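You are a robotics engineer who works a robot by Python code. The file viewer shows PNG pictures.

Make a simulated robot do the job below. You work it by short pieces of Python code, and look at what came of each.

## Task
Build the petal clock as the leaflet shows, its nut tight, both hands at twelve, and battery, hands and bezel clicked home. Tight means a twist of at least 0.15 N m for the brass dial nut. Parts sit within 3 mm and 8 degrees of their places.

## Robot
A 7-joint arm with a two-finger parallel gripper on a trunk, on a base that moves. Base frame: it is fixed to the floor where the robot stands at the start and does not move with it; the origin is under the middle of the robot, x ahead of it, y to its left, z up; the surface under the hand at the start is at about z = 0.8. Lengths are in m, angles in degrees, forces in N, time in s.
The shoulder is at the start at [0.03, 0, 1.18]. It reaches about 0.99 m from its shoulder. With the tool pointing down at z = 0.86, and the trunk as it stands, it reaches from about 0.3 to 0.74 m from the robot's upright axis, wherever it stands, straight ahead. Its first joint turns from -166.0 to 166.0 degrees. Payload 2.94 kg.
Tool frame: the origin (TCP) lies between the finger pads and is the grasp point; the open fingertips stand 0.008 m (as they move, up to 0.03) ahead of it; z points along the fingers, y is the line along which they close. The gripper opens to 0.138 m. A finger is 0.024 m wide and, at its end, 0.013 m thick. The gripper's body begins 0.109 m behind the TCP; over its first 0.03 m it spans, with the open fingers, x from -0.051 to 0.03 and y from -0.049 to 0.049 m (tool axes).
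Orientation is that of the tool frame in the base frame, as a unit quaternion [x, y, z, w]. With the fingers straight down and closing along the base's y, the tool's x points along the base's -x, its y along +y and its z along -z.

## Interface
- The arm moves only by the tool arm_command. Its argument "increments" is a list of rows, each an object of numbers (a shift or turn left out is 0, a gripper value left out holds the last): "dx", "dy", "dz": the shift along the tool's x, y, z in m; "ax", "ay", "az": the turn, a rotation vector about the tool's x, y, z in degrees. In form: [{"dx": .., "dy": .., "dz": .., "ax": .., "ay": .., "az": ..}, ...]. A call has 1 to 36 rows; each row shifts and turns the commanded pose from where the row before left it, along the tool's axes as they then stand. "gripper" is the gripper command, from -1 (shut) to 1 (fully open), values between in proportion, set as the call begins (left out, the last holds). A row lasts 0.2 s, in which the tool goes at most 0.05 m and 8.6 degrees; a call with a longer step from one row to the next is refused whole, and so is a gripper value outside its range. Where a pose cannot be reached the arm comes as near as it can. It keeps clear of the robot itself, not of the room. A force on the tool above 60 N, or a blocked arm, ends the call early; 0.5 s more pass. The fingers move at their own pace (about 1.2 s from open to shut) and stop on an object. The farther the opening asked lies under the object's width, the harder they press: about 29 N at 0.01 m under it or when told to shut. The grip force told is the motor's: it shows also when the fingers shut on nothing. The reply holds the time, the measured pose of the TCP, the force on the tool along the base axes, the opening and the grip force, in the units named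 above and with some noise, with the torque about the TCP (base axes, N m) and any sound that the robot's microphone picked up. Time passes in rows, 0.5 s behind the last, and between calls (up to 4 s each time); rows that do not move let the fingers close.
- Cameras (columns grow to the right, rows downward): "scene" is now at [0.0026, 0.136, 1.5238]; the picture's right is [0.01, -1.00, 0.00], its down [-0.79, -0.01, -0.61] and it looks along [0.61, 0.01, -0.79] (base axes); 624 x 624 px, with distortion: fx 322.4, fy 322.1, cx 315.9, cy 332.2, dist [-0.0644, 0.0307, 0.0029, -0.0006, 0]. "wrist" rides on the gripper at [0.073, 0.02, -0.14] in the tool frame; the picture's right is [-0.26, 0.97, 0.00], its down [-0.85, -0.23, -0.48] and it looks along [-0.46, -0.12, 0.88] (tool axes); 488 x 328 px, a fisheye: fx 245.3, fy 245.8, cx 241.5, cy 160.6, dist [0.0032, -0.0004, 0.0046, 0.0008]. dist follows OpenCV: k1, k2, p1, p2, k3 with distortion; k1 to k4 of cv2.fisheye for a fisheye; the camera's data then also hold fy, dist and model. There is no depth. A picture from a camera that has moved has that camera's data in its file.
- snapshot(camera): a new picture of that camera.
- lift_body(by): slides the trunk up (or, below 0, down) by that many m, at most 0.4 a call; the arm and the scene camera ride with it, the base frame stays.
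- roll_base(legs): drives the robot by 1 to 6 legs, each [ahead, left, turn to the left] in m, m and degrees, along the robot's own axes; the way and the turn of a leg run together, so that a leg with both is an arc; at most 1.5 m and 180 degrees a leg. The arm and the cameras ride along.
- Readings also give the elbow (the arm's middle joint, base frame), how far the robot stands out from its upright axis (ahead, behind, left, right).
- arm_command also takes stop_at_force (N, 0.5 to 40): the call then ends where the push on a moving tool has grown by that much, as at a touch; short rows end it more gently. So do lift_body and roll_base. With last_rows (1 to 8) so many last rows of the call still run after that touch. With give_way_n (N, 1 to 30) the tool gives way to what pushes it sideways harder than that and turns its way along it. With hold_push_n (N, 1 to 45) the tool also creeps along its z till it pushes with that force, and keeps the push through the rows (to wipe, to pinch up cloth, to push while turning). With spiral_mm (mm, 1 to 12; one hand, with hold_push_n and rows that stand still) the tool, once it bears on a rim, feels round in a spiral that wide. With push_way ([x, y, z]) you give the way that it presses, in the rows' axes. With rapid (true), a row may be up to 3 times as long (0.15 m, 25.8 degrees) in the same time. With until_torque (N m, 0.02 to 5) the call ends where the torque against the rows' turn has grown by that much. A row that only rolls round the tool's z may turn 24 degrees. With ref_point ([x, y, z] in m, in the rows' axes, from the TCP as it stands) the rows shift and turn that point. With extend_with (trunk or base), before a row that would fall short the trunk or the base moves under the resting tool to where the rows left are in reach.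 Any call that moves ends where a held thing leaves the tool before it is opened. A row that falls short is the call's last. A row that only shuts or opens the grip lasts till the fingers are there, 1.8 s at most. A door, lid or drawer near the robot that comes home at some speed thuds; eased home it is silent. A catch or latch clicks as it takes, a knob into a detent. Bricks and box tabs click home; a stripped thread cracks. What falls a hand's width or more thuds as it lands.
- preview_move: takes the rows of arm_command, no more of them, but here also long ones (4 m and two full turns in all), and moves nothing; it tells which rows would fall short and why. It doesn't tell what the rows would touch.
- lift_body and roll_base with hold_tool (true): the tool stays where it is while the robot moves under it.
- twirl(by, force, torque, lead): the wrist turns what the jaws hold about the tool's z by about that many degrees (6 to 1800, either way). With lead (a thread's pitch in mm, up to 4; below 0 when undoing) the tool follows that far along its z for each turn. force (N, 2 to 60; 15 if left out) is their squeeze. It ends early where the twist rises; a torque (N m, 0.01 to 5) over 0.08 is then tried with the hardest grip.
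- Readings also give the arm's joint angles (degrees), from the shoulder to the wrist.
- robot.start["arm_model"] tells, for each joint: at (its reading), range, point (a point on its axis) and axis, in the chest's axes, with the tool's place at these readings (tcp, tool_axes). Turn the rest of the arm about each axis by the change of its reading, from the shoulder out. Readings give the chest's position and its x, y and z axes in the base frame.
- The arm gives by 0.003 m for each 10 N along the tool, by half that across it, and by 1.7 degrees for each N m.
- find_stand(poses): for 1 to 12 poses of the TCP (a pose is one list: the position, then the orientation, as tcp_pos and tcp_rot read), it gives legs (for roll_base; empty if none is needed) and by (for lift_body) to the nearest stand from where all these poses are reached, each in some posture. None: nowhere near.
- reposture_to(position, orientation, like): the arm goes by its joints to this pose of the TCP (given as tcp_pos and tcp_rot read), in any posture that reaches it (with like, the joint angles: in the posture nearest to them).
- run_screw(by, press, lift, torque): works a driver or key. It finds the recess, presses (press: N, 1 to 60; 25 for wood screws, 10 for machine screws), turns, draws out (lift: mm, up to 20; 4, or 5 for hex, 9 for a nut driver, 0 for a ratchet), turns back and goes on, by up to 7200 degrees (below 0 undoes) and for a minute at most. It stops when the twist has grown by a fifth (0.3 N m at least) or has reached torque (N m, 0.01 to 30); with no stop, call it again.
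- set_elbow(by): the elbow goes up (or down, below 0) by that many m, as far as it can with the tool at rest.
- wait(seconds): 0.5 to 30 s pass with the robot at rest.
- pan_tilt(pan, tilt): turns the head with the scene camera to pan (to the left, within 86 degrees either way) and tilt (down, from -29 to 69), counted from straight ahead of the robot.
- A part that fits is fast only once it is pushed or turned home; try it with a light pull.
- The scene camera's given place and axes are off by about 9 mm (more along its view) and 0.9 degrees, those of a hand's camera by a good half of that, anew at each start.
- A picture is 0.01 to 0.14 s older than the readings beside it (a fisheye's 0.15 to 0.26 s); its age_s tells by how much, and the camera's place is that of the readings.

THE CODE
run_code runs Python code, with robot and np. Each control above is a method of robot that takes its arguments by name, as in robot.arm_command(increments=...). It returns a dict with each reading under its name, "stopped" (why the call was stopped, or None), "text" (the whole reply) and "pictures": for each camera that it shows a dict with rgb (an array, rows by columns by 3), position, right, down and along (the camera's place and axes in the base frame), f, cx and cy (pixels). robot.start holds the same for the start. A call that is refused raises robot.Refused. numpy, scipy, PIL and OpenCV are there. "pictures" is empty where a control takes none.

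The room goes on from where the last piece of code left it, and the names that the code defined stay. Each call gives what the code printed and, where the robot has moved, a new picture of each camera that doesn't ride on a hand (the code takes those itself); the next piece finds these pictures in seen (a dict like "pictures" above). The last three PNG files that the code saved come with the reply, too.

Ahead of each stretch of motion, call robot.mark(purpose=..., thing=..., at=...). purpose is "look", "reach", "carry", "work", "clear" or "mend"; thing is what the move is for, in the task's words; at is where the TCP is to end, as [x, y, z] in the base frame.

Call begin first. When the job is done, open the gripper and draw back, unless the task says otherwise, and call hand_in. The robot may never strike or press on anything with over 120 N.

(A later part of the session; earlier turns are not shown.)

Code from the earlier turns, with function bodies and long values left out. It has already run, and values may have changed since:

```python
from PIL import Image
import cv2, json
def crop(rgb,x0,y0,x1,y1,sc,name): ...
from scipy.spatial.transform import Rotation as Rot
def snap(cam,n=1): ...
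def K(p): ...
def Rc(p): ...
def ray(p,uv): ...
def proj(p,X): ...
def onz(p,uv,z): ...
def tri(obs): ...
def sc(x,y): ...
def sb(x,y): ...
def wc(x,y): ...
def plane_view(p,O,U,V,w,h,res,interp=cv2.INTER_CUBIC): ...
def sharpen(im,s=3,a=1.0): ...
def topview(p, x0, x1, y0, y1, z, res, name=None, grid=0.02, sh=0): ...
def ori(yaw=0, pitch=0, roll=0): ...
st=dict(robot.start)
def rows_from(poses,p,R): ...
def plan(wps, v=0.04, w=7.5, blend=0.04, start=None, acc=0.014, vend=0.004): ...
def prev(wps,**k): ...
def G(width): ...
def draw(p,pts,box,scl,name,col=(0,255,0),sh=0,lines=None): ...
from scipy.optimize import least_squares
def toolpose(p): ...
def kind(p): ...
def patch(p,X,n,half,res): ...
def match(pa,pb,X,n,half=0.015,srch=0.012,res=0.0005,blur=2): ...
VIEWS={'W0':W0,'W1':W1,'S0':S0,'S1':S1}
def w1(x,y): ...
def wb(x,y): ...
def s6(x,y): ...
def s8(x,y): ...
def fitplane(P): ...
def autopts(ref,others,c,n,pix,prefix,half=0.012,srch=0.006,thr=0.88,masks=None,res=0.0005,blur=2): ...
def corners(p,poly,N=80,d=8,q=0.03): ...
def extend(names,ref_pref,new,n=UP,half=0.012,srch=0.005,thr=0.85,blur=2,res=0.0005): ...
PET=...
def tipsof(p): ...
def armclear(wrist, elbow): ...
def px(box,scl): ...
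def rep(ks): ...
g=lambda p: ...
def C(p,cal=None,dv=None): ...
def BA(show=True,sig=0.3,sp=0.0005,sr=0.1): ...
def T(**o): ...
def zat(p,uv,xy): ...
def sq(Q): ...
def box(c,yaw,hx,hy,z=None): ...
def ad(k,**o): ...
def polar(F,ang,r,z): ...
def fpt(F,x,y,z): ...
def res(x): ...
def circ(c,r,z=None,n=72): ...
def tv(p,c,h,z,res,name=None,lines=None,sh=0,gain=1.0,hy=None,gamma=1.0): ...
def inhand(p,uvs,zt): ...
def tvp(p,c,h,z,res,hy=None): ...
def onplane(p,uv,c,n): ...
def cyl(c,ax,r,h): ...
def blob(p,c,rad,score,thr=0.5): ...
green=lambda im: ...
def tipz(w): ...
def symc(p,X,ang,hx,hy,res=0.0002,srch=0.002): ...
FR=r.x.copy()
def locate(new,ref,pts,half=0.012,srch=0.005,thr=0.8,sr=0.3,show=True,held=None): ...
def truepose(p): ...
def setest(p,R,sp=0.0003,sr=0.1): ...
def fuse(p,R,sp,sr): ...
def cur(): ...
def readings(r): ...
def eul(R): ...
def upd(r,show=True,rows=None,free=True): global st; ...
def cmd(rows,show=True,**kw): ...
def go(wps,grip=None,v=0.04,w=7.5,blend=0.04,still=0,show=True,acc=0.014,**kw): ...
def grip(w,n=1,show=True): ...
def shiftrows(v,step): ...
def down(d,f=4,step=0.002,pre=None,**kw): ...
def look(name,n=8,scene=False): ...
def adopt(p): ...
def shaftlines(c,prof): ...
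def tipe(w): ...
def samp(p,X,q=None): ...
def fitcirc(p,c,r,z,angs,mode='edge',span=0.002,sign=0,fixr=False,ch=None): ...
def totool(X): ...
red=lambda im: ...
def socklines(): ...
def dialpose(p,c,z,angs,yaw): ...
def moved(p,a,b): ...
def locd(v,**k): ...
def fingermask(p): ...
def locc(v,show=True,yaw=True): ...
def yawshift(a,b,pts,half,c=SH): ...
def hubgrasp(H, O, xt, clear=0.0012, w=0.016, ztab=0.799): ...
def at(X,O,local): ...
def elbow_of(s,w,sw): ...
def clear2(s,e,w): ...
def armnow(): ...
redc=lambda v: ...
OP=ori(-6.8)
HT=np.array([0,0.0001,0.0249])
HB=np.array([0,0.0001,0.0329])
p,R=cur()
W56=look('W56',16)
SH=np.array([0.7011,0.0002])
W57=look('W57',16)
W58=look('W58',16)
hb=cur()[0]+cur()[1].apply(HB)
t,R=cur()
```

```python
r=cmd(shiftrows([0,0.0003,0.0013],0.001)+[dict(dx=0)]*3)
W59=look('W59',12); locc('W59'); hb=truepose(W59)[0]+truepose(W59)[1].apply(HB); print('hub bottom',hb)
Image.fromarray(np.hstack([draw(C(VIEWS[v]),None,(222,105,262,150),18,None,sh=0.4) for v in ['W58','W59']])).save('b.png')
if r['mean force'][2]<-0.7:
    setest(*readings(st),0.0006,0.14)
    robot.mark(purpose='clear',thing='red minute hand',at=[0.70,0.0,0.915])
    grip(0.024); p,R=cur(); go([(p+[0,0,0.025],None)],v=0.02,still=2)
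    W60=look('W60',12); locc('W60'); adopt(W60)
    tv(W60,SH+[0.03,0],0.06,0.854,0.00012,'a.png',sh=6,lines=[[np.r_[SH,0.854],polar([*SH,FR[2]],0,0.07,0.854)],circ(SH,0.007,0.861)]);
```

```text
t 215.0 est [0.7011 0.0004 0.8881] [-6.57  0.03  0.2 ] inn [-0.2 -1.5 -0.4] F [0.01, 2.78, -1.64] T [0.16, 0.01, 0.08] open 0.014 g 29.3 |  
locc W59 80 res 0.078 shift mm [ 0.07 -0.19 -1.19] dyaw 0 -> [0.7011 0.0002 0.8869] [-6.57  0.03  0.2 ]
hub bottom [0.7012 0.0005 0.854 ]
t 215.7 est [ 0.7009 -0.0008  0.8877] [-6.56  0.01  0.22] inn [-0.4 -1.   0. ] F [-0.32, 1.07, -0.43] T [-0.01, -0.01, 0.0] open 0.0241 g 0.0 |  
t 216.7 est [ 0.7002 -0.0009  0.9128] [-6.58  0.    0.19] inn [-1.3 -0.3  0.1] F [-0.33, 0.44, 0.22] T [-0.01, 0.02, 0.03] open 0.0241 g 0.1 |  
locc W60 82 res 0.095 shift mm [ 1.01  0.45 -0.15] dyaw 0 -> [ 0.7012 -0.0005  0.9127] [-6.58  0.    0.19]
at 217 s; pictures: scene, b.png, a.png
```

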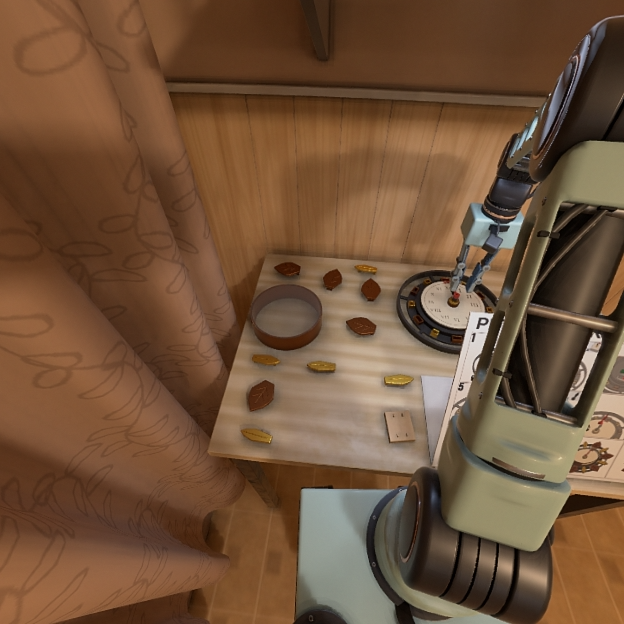

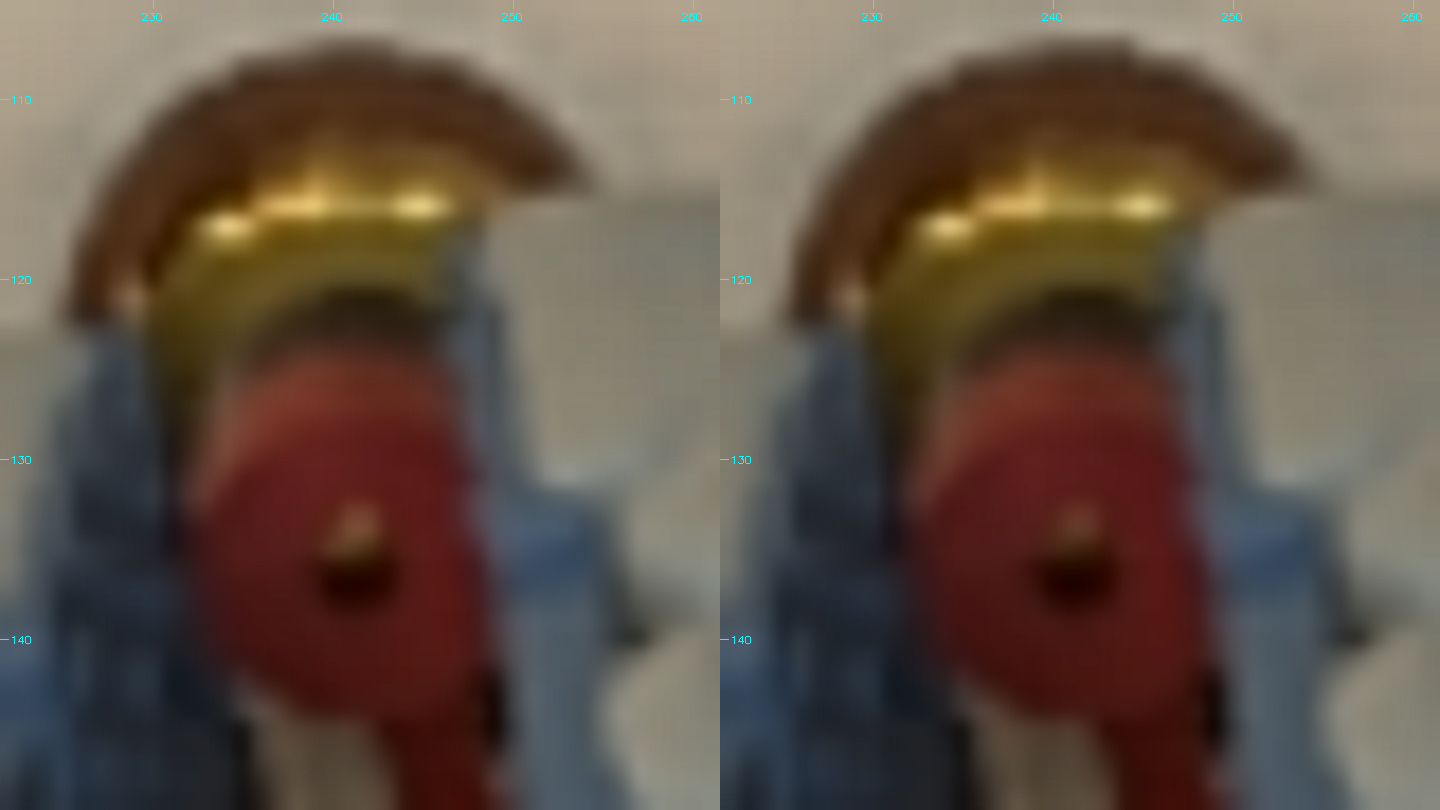

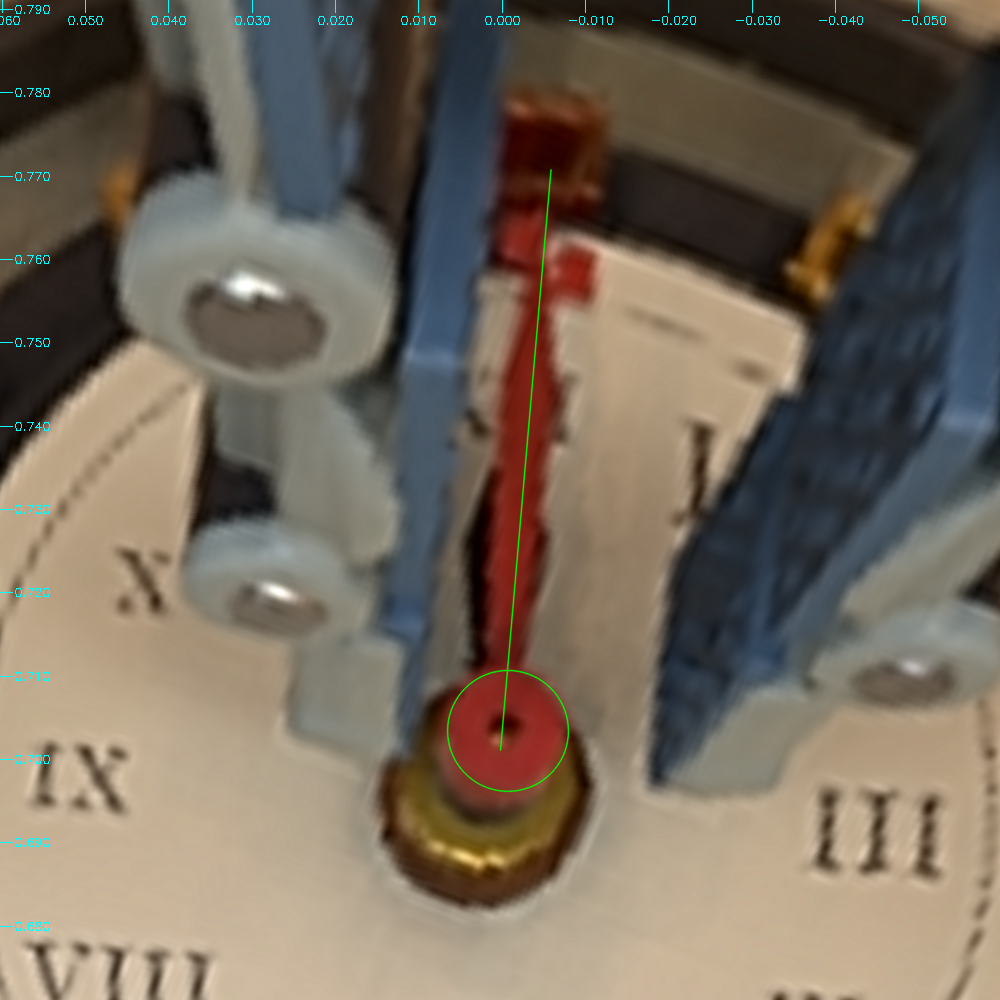

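```python
import inspect
p=look('W61',8,scene=True)
s=VIEWS['SW61']
print(s['position'],s['along'])
Image.fromarray(s['rgb']).resize((1248,1248),Image.BICUBIC).save('s.png')
Image.fromarray(p['rgb']).resize((976,656),Image.BICUBIC).save('w.png')
```

```text
[0.1632 0.3268 1.4065] [ 0.6119  0.0054 -0.7909]
at 217 s; pictures: s.png, w.png
```

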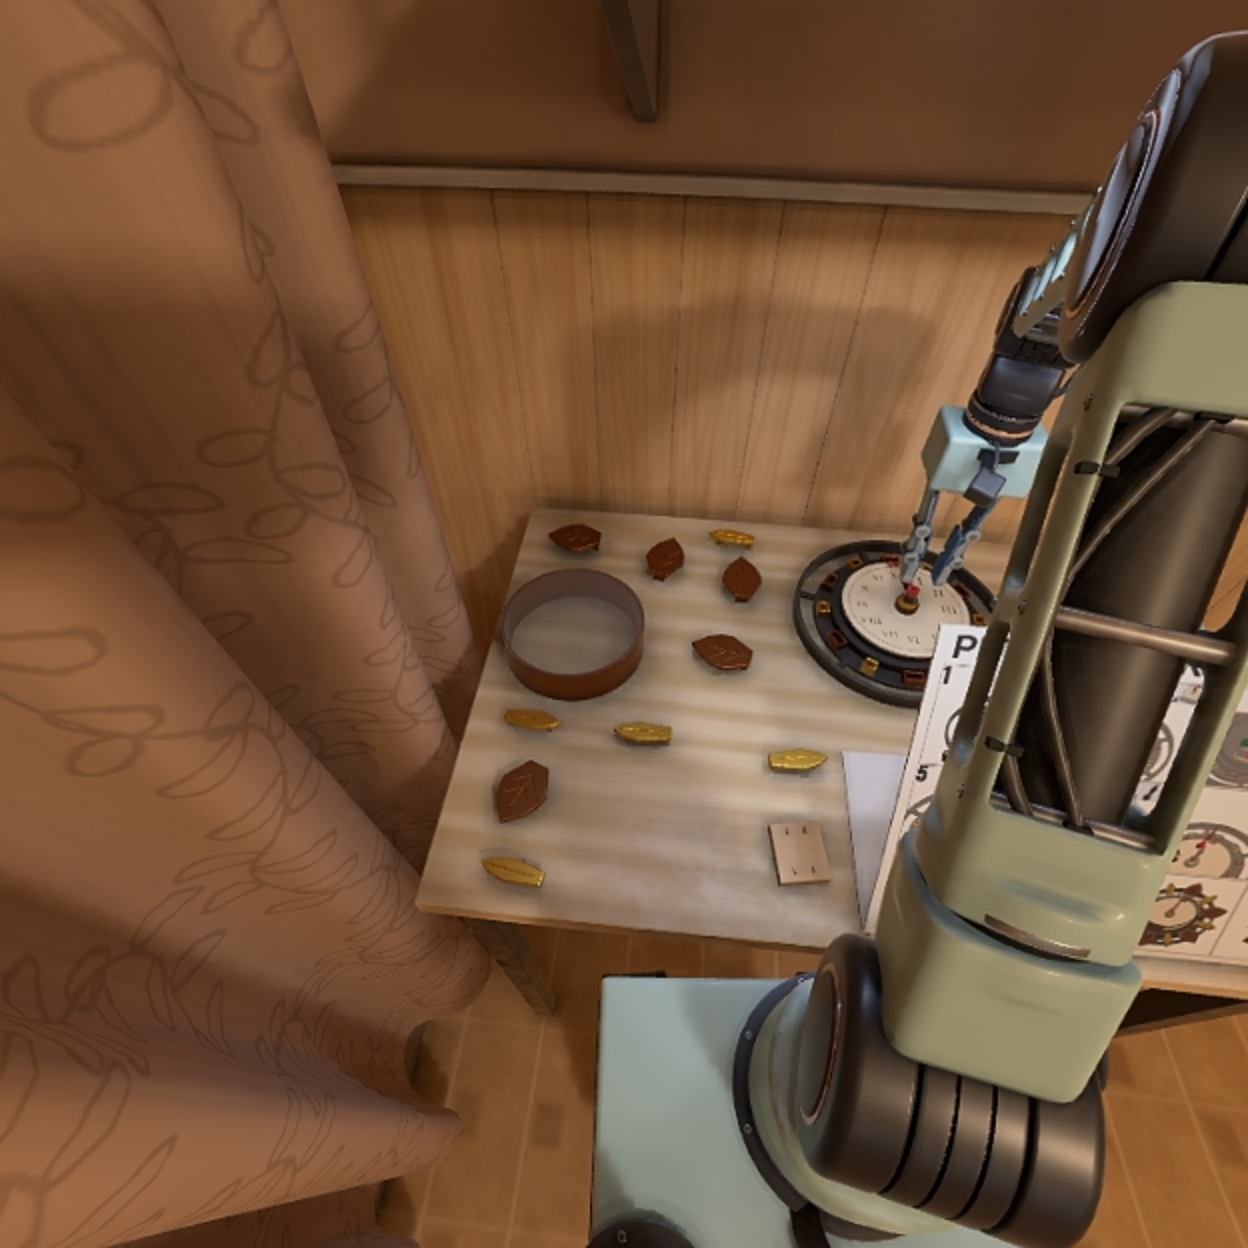

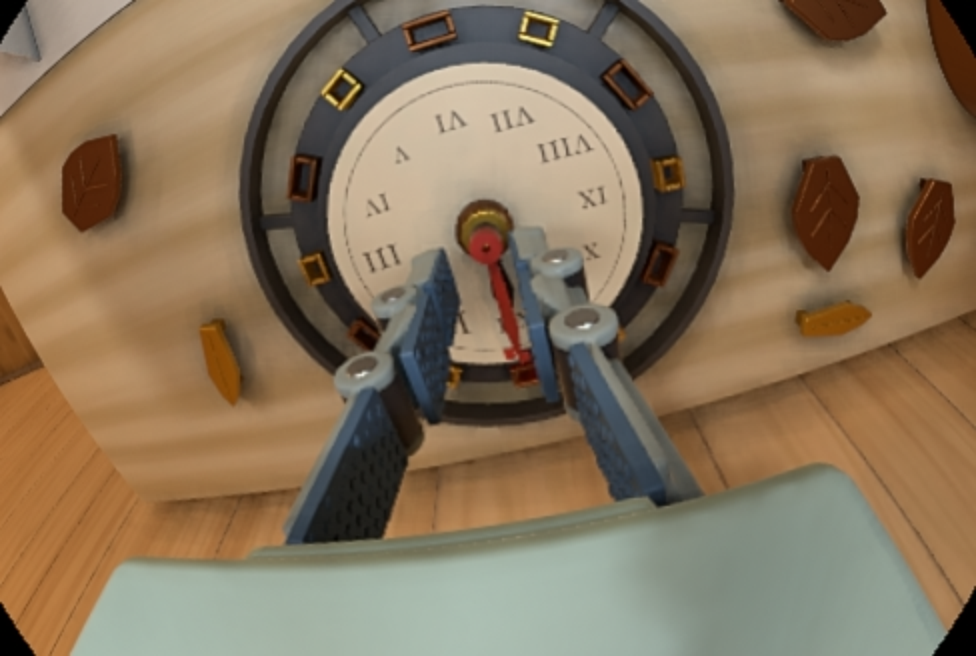

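```python
print(PET)
for k,c in PET.items():
    X=np.array([c[0],c[1],0.81]); out=[]
    for n,p in VIEWS.items():
        if n[0]!='W': continue
        uv=proj(C(p),[X])[0]
        if 15<uv[0]<473 and 10<uv[1]<315:
            m=fingermask(p)
            if m[int(uv[1]),int(uv[0])]: continue
            d=C(p)['position']-X
            out.append((round(float(np.linalg.norm(d)),2),n,int(np.degrees(np.arcsin(d[2]/np.linalg.norm(d)))),int(np.degrees(np.arctan2(d[1],d[0])))))
    print(k,sorted(out)[:14])
```

```text
{'b1': (0.642, 0.229), 'b2': (0.769, 0.196), 'b3': (0.808, 0.296), 'b4': (0.46, 0.449), 'b5': (0.85, 0.418), 'b6': (0.583, -0.225), 'g1': (0.5, 0.16), 'g2': (0.531, 0.325), 'g3': (0.546, 0.45), 'g4': (0.374, 0.448), 'g5': (0.852, 0.2), 'g6': (0.732, -0.203)}
b1 [(0.17, 'W29', 77, -40), (0.17, 'W30', 77, -40), (0.19, 'W28', 79, -39), (0.23, 'W4', 46, 165), (0.24, 'W54', 44, 67), (0.24, 'W55', 44, 67), (0.25, 'W53', 47, 68), (0.29, 'W3', 57, 167), (0.3, 'W34', 43, -57), (0.3, 'W37', 42, -93), (0.3, 'W52', 55, 69), (0.3, 'W7', 46, -113), (0.36, 'W48', 35, -59), (0.36, 'W49', 34, -59)]
b2 [(0.19, 'W29', 58, 174), (0.19, 'W30', 58, 174), (0.21, 'W28', 61, 173), (0.26, 'W54', 39, 108), (0.26, 'W55', 39, 108), (0.27, 'W53', 42, 109), (0.28, 'W10', 39, -128), (0.28, 'W42', 45, -129), (0.28, 'W9', 39, -128), (0.29, 'W26', 42, -127), (0.29, 'W38', 44, -128), (0.29, 'W39', 44, -128), (0.29, 'W40', 44, -129), (0.29, 'W41', 45, -129)]
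b3 [(0.23, 'W29', 44, -147), (0.25, 'W28', 48, -147), (0.39, 'W56', 36, -122), (0.4, 'W23', 35, -122), (0.4, 'W27', 35, -122), (0.4, 'W37', 31, -121), (0.4, 'W60', 37, -122), (0.4, 'W61', 37, -122), (0.42, 'W7', 31, -134), (0.78, 'W1', 25, -144)]
b4 [(0.24, 'W21', 44, -131), (0.24, 'W22', 44, -131), (0.25, 'W20', 48, -131), (0.44, 'W2', 64, -93), (0.55, 'W0', 51, -108), (0.58, 'W35', 20, -68), (0.61, 'W48', 19, -54), (0.62, 'W47', 20, -54), (0.62, 'W51', 21, -54)]
b5 [(0.47, 'W5', 28, -144), (0.72, 'W0', 36, -149), (0.88, 'W1', 22, -139)]
b6 [(0.31, 'W37', 40, 78), (0.32, 'W25', 38, 78), (0.32, 'W26', 37, 78), (0.33, 'W24', 40, 77), (0.33, 'W38', 37, 77), (0.33, 'W39', 37, 78), (0.34, 'W27', 42, 78), (0.34, 'W40', 37, 77), (0.34, 'W41', 37, 77), (0.34, 'W42', 36, 77), (0.34, 'W57', 41, 78), (0.34, 'W58', 40, 78), (0.34, 'W59', 40, 78), (0.34, 'W7', 39, 95)]
g1 [(0.17, 'W6', 82, 42), (0.18, 'W45', 59, 105), (0.18, 'W46', 59, 105), (0.2, 'W4', 57, 96), (0.2, 'W44', 61, 105), (0.23, 'W5', 84, 56), (0.25, 'W12', 44, 166), (0.25, 'W13', 44, 166), (0.26, 'W3', 66, 95), (0.27, 'W15', 44, -26), (0.27, 'W15b', 44, -26), (0.27, 'W16', 42, -26), (0.27, 'W17', 42, -26), (0.27, 'W18', 42, -26)]
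g2 [(0.18, 'W4', 66, -127), (0.23, 'W6', 48, -95), (0.25, 'W29', 42, -40), (0.25, 'W3', 72, -123), (0.25, 'W30', 42, -40), (0.26, 'W28', 45, -40), (0.27, 'W5', 56, -97), (0.29, 'W12', 36, -148), (0.29, 'W13', 36, -149), (0.32, 'W11', 41, -149), (0.41, 'W2', 74, -142), (0.45, 'W35', 26, -71), (0.48, 'W48', 25, -53), (0.48, 'W49', 24, -53)]
g3 [(0.26, 'W4', 41, -107), (0.29, 'W21', 35, -147), (0.29, 'W22', 35, -147), (0.3, 'W20', 38, -146), (0.31, 'W3', 50, -106), (0.36, 'W5', 39, -97), (0.39, 'W11', 32, -131), (0.45, 'W2', 61, -117), (0.57, 'W0', 48, -121), (0.57, 'W48', 21, -62), (0.57, 'W49', 20, -62), (0.57, 'W50', 20, -62), (0.58, 'W47', 22, -62), (0.58, 'W51', 23, -62)]
g4 [(0.21, 'W21', 52, -101), (0.21, 'W22', 52, -101), (0.23, 'W20', 55, -101), (0.54, 'W0', 52, -94)]
g5 [(0.25, 'W29', 41, 178), (0.25, 'W30', 41, 178), (0.26, 'W28', 45, 177), (0.32, 'W47', 43, -104), (0.33, 'W10', 32, -141), (0.33, 'W41', 37, -142), (0.33, 'W42', 38, -142), (0.33, 'W51', 44, -104), (0.33, 'W9', 32, -141), (0.34, 'W25', 35, -140), (0.34, 'W26', 35, -140), (0.34, 'W38', 36, -141), (0.34, 'W39', 36, -142), (0.34, 'W40', 37, -142)]
g6 [(0.27, 'W49', 46, 71), (0.27, 'W50', 46, 71), (0.28, 'W48', 47, 71), (0.29, 'W47', 49, 71), (0.3, 'W51', 50, 70), (0.31, 'W10', 35, 113), (0.31, 'W37', 41, 115), (0.31, 'W8', 37, 113), (0.31, 'W9', 35, 113), (0.32, 'W25', 39, 113), (0.32, 'W26', 38, 112), (0.32, 'W34', 39, 84), (0.33, 'W24', 41, 112), (0.33, 'W38', 38, 111)]
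at 217 s; pictures: none, as the robot has not moved
```

```python
def crops(X,views,half=0.05,size=400,name='c.png',gamma=0.7,cols=4,lines=None,pts=None,sh=0.8):
    ims=[]
    for v in views:
        p=VIEWS[v]; q=C(p); uv=proj(q,[X])[0]; d=np.linalg.norm(q['position']-X); h=int(half/d*(245 if kind(p)=='wrist' or v[0]=='W' else 322))+1
        q=dict(q); q['rgb']=np.clip(255*(p['rgbf']/255)**gamma,0,255).astype(np.uint8)
        b=(int(uv[0])-h,int(uv[1])-h,int(uv[0])+h,int(uv[1])+h)
        im=draw(q,pts,b,size/(2*h),None,sh=sh,lines=lines); im=cv2.resize(im,(size,size)); cv2.putText(im,v,(size-60,size-8),0,0.5,(255,255,255),1); ims.append(im)
    while len(ims)%cols: ims.append(np.zeros_like(ims[0]))
    Image.fromarray(np.vstack([np.hstack(ims[i:i+cols]) for i in range(0,len(ims),cols)])).save(name)
crops(np.array([0.642,0.229,0.808]),['W29','W4','W54','W34','W37','W7'],0.05,500,'c1.png',cols=3)
crops(np.array([0.769,0.196,0.808]),['W29','W28','W54','W10','W42','W26'],0.05,500,'c2.png',cols=3)
```

```text
at 217 s; pictures: c1.png, c2.png
```

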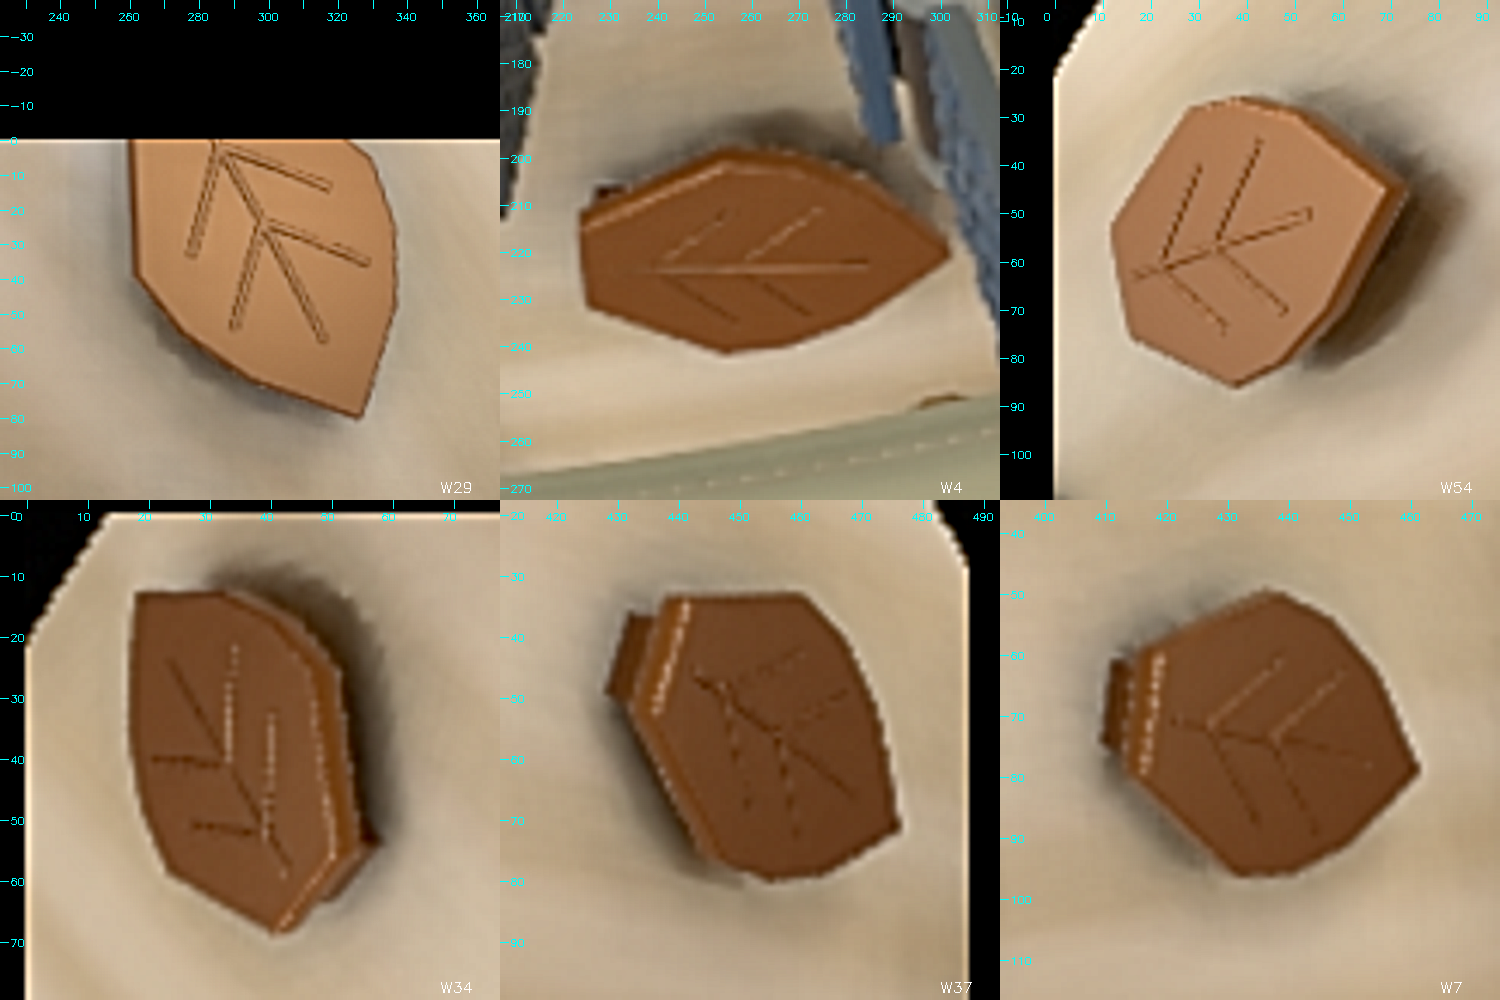

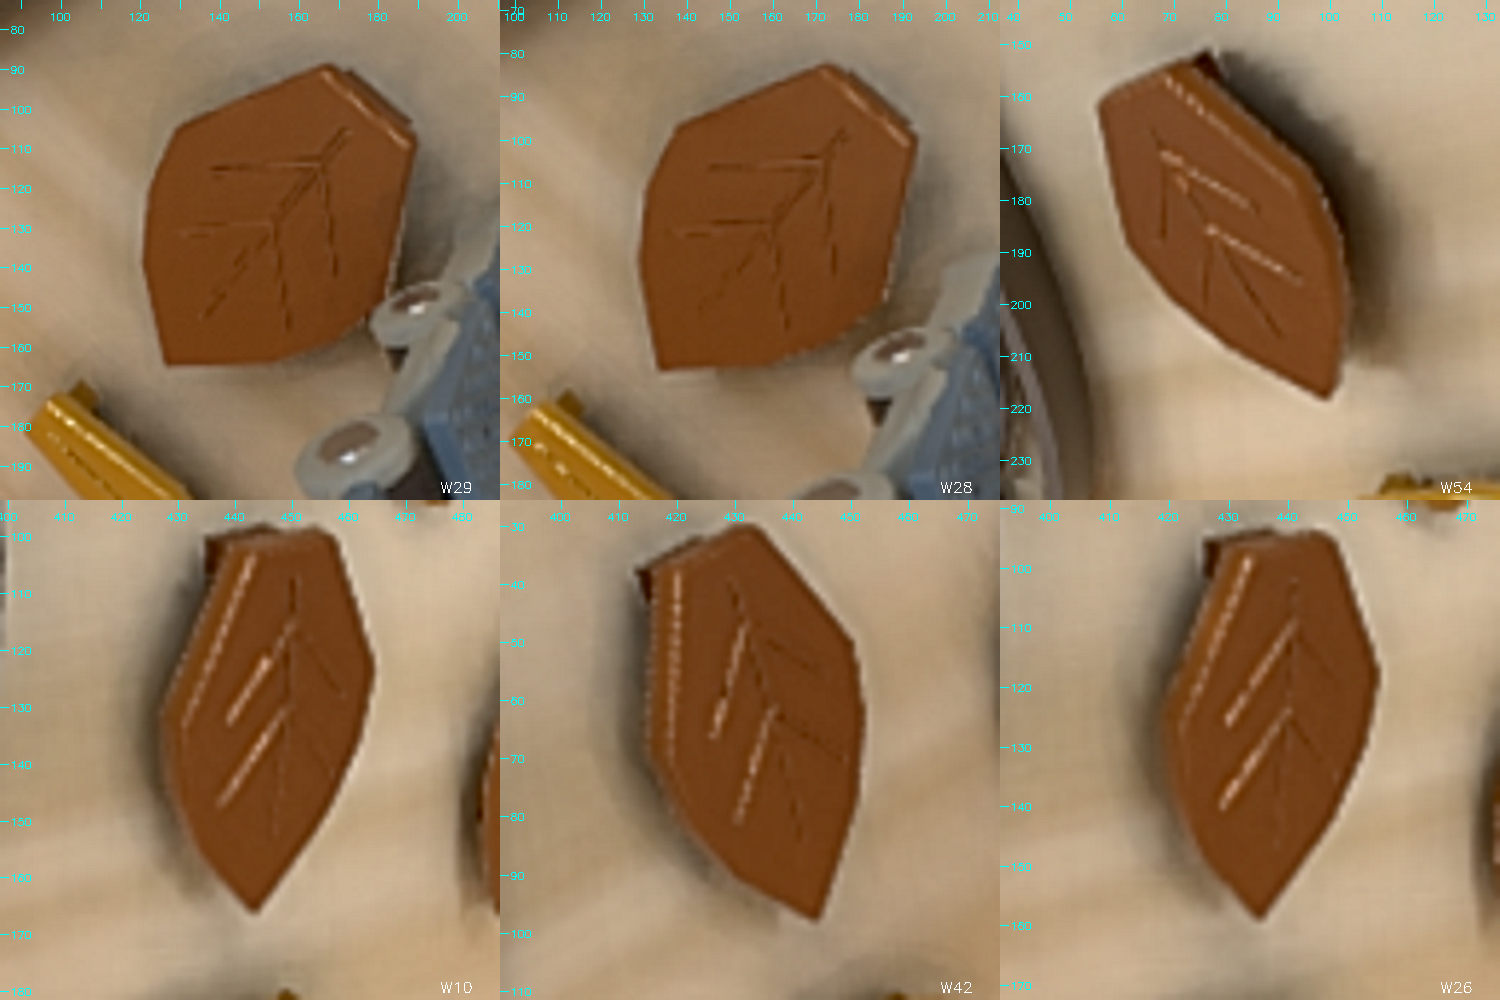

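```python
print('b1 tip top'); T(W29=(326.3,79.5),W4=(301.7,220.7),W54=(69.5,45),W34=(17.8,13),W37=(476.2,71.3),W7=(461.3,78.8))
print('b1 base corner (robot side?)'); 
T(W4=(225,231.5),W54=(16,76),W34=(41,68),W37=(436,52.5),W7=(416,79.5)) 
T(W4=(224,215.5),W54=(11.8,53),W34=(50,57),W37=(442,33.5),W7=(419,59.5))
print('b2 tip'); T(W29=(126.3,164.5),W28=(133.5,153.5),W54=(99.5,218.5),W10=(443.7,166.3),W42=(444.3,98.3),W26=(435.2,159))
print('b2 base'); T(W29=(166,91),W28=(171,85.5),W54=(55.3,161.5),W10=(443.5,103),W42=(420,38.5),W26=(433.5,98))
T(W29=(187,109.5),W28=(191.5,102),W54=(68,155.5),W10=(457.5,100),W42=(433.5,30),W26=(448,95))
print('peg bottom b1'); T(W4=(227,206.5),W34=(58,54),W37=(432,36.5),W7=(411.3,60.7))
T(W34=(50.5,63),W37=(428.3,49),W7=(409.5,74))
print('peg bottom b2'); T(W29=(172,90),W10=(435,101),W42=(413,37.5),W26=(425.7,95.5))
```

```text
b1 tip top
[0.6518 0.267  0.814 ] [[1.1, 2.6], [1.3, -0.2], [-0.1, 0.1], [-0.3, 3.4], [-0.7, 0.7], [-0.5, 1.3]]
b1 base corner (robot side?)
[0.6354 0.1952 0.8182] [[-0.4, 0.1], [-5.3, -2.5], [6.5, -6.7], [1.9, -1.8], [1.5, -0.8]]
[0.6219 0.2033 0.811 ] [[3.6, -1.3], [3.7, 1.6], [-6.7, 10.4], [-2.6, 4.0], [-1.2, 3.6]]
b2 tip
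[0.8003 0.1939 0.8144] [[0.4, 1.0], [1.2, 0.7], [-1.0, 0.5], [-0.6, 0.6], [-0.4, -0.6], [-0.5, -0.1]]
b2 base
[0.7282 0.1884 0.8145] [[0.4, 0.2], [2.1, -0.4], [-0.8, 0.5], [-0.6, 1.5], [0.1, -0.7], [-0.4, 0.4]]
[0.7291 0.2087 0.8149] [[1.7, 0.4], [1.8, 0.0], [-1.3, 0.8], [-0.5, 0.9], [0.2, -0.0], [-0.9, 0.4]]
peg bottom b1
[0.6257 0.205  0.7935] [[4.6, -1.7], [-4.2, 6.8], [-2.4, 3.4], [-1.4, 3.2]]
[0.6331 0.1928 0.8093] [[3.3, -0.1], [2.3, -1.9], [1.1, 1.2]]
peg bottom b2
[0.7296 0.1898 0.8006] [[0.3, -0.3], [-0.1, 0.2], [-0.0, 0.0], [0.1, 0.1]]
at 217 s; pictures: none, as the robot has not moved
```

```python
from scipy.ndimage import gaussian_filter1d as g1d, map_coordinates
from scipy.spatial import ConvexHull
SHP={'b':dict(xs=[0,0.029,0.041,0.055,0.072],ws=[0.0105,0.025,0.023,0.016,0],t=0.005,peg=[0.0052,0.0045,0.0085,0.010]),
     'g':dict(xs=[0,0.025,0.036,0.048,0.062],ws=[0.007,0.012,0.011,0.008,0],t=0.005,peg=[0.0052,0.0045,0.0045,0.010])}
def ppoly(S):
    xs,ws=S['xs'],S['ws']
    return np.array([(x,-w) for x,w in zip(xs[:-1],ws[:-1])]+[(xs[-1],0)]+[(x,w) for x,w in zip(xs[-2::-1],ws[-2::-1])])
def pR(P): return Rot.from_euler('ZYX',P[3:6],degrees=True)
def pX(P,L): return np.array(P[:3])+pR(P).apply(L)
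def pverts(S):
    q=ppoly(S); return np.r_[np.c_[q,np.zeros(len(q))],np.c_[q,np.full(len(q),-S['t'])]]
def pegverts(S):
    c,hx,hy,h=S['peg']; return np.array([[c+a*hx,b*hy,-S['t']-z] for z in(0,h) for a,b in((-1,-1),(1,-1),(1,1),(-1,1))])
def plines(P,S,peg=True):
    V=pX(P,pverts(S)); n=len(V)//2; L=[np.r_[V[:n],V[:1]]]
    if peg:
        L.append(np.r_[V[n:],V[n:n+1]]); Q=pX(P,pegverts(S)); L+=[np.r_[Q[4:],Q[4:5]]]+[Q[[i,i+4]] for i in range(4)]
    return L
def chan(p,k):
    f=p['rgbf'].astype(float); return np.log((f[...,0]+8)/(f[...,2]+8)) if k=='g' else np.log((f[...,0]+8)/(f[...,2]+8))
def imchan(p,k): return -p['rgbf'][...,2].astype(float)
def edgeobs(p,P,S,k,span,mask=None,step=2.0,ch=None):
    q=C(p); V=pverts(S); uv=proj(q,pX(P,V)); h=ConvexHull(uv).vertices; im=imchan(p,k) if ch is None else ch; out=[]
    pg=proj(q,pX(P,pegverts(S))); pg=pg[ConvexHull(pg).vertices].astype(np.float32); cen=uv.mean(0)
    for i,j in zip(h,np.roll(h,-1)):
        l=np.linalg.norm(uv[j]-uv[i]); n=int(l/step)
        if l<4: continue
        d=(uv[j]-uv[i])/l; nn=np.array([d[1],-d[0]]); nn*=np.sign(nn@(uv[i]-cen))
        for s in np.linspace(1.2/l,1-1.2/l,max(n,2)):
            u=proj(q,pX(P,[V[i]*(1-s)+V[j]*s]))[0]
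            if not(span+1<u[0]<im.shape[1]-span-2 and span+1<u[1]<im.shape[0]-span-2): continue
            if mask is not None and mask[int(u[1]),int(u[0])]: continue
            if cv2.pointPolygonTest(pg,(float(u[0]+nn[0]*.5),float(u[1]+nn[1]*.5)),True)>-1.0: continue
            ts=np.arange(-span-1,span+1.01,0.25); U=u+ts[:,None]*nn; v=map_coordinates(im,[U[:,1],U[:,0]],order=3,prefilter=True,mode='nearest') if False else map_coordinates(im,[U[:,1],U[:,0]],order=1,mode='nearest')
            g=-g1d(v,2.5,order=1); a=g[4:-4].argmax()+4
            if g[a]<1.2 or a in(4,len(g)-5): continue
            den=g[a-1]-2*g[a]+g[a+1]; o=0.5*(g[a-1]-g[a+1])/den if den<0 else 0
            out.append((i,j,s,*(u+(ts[a]+o*.25)*nn),*nn))
    return np.array(out).reshape(-1,7)
def fitpet(P,k,views,free=(0,1,2,3,4,5),shape=False,spans=(4,2,1.5),pv=0.0004,prior=None,show=True,usemask=True):
    P=np.array(P,float); S=dict(SHP[k]); free=list(free); ms={v:(fingermask(VIEWS[v]) if v[0]=='W' and usemask else None) for v in views}; sc=np.array([1e-3]*3+[1]*3); P0=P.copy()
    nv=len(views)
    def un(x):
        Q=P.copy(); Q[free]=x[:len(free)]*sc[free]+P0[free]; n=len(free); o=x[n:n+2*nv].reshape(nv,2); s=dict(S); n+=2*nv
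        if shape: y=x[n:]*1e-3; s['xs']=[0,*y[:4]]; s['ws']=[*y[4:8],0]; s['t']=y[8]
        return Q,o,s,(x[-1] if shape else 0)
    x=np.r_[np.zeros(len(free)+2*nv),(np.r_[S['xs'][1:],S['ws'][:4],S['t'],0]*1e3 if shape else [])]
    cams={v:C(VIEWS[v]) for v in views}
    for sp in spans:
        Q,o,s,bias=un(x); obs={v:edgeobs(VIEWS[v],Q,s,k,sp,ms[v]) for v in views}
        def res(x):
            Q,o,s,bias=un(x); V=pX(Q,pverts(s)); r=[]
            for a,v in enumerate(views):
                O=obs[v]
                if len(O):
                    X=V[O[:,0].astype(int)]*(1-O[:,2:3])+V[O[:,1].astype(int)]*O[:,2:3]; r.append((((proj(cams[v],X)+o[a]-O[:,3:5])*O[:,5:7]).sum(1)+bias)/0.25)
            r.append(o.ravel()/max(pv*1000,1e-3)*2)
            if prior is not None: r.append((Q-P0)[free]/np.array(prior)[free])
            if shape: r.append([bias/0.1])
            return np.concatenate(r)
        f=least_squares(res,x,loss='soft_l1'); x=f.x
    Q,o,s,bias=un(x)
    if show: print('fit',k,np.round(Q[:3],4),np.round(Q[3:],2),'n',[len(obs[v]) for v in views],'med px',round(np.median(np.abs(f.fun))*.25,2),'off',np.round(o,1).tolist() if nv>1 else '',({a:np.round(np.array(b)*1000,1).tolist() for a,b in s.items()},round(bias,2)) if shape else '')
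    return (Q,s) if shape else Q
P2=[0.7287,0.1985,0.8145,-3.7,0,0]
vs=['W29','W28','W54','W53','W10','W42','W26','W38','W61','W47']
P2,s=fitpet(P2,'b',vs,shape=True,spans=(4,3,2,1.5))
crops(pX(P2,[0.035,0,-0.005]),vs[:3]+vs[4:7],0.05,500,'c2.png',cols=3,lines=plines(P2,s))
```

```text
fit b [0.728  0.1978 0.8151] [-3.43 -0.2   0.64] n [87, 47, 35, 32, 59, 64, 52, 62, 55, 46] med px 0.1 off [[-0.1, -0.3], [-0.8, -0.4], [1.7, -0.5], [0.1, 1.1], [0.1, -0.8], [0.1, 0.2], [0.4, -0.1], [0.2, -0.3], [0.1, 0.3], [0.0, -0.6]] ({'xs': [0.0, 27.8, 41.2, 55.2, 71.4], 'ws': [10.3, 24.9, 22.8, 15.4, 0.0], 't': 3.6, 'peg': [5.2, 4.5, 8.5, 10.0]}, np.float64(0.53))
at 217 s; pictures: c2.png
```

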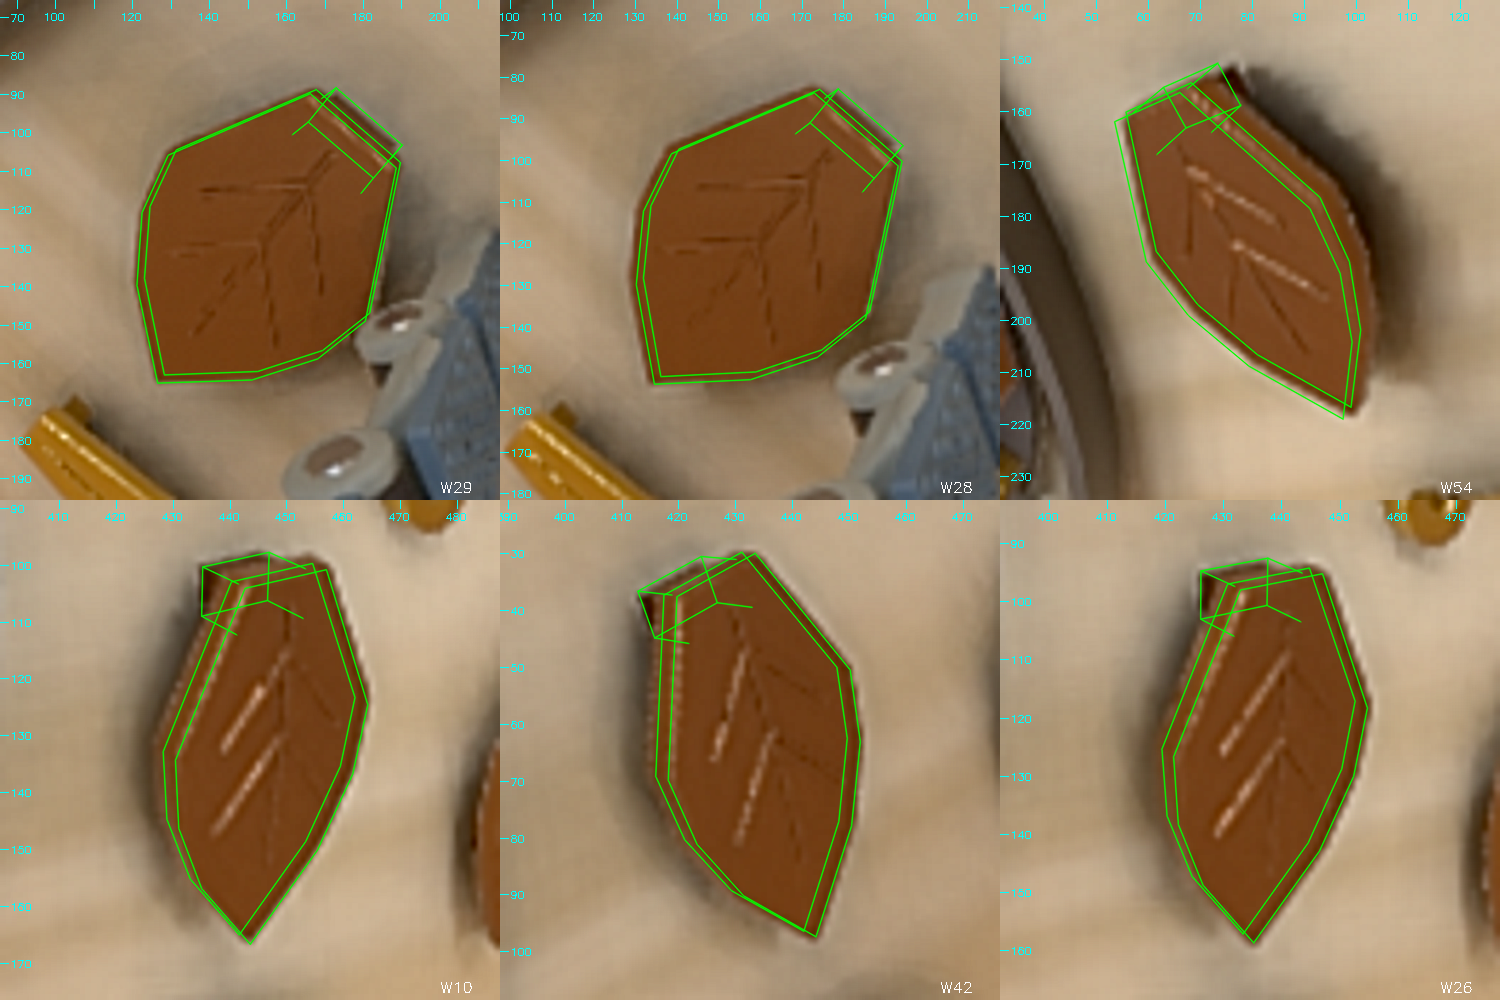

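```python
SHP['b'].update(xs=[0,0.0280,0.0415,0.0555,0.072],ws=[0.0104,0.025,0.023,0.0156,0],t=0.004,peg=[0.0058,0.004,0.008,0.0105])
locc('W61')
crops(np.array([0.50,0.16,0.808]),['W6','W45','W4','W12','W15','W16'],0.045,500,'c1.png',cols=3)
crops(np.array([0.732,-0.203,0.808]),['W49','W47','W10','W37','W34','W61'],0.045,500,'c2.png',cols=3)
tv(VIEWS['W61'],(0.70,0.0),0.14,0.8158,0.00022,'t.png',lines=socklines(),sh=0.5,gamma=0.7);
```

```text
locc W61 82 res 0.085 shift mm [-0.01  0.01 -0.06] dyaw 0 -> [ 0.7012 -0.0005  0.9126] [-6.58  0.    0.19]
at 217 s; pictures: c1.png, c2.png, t.png
```

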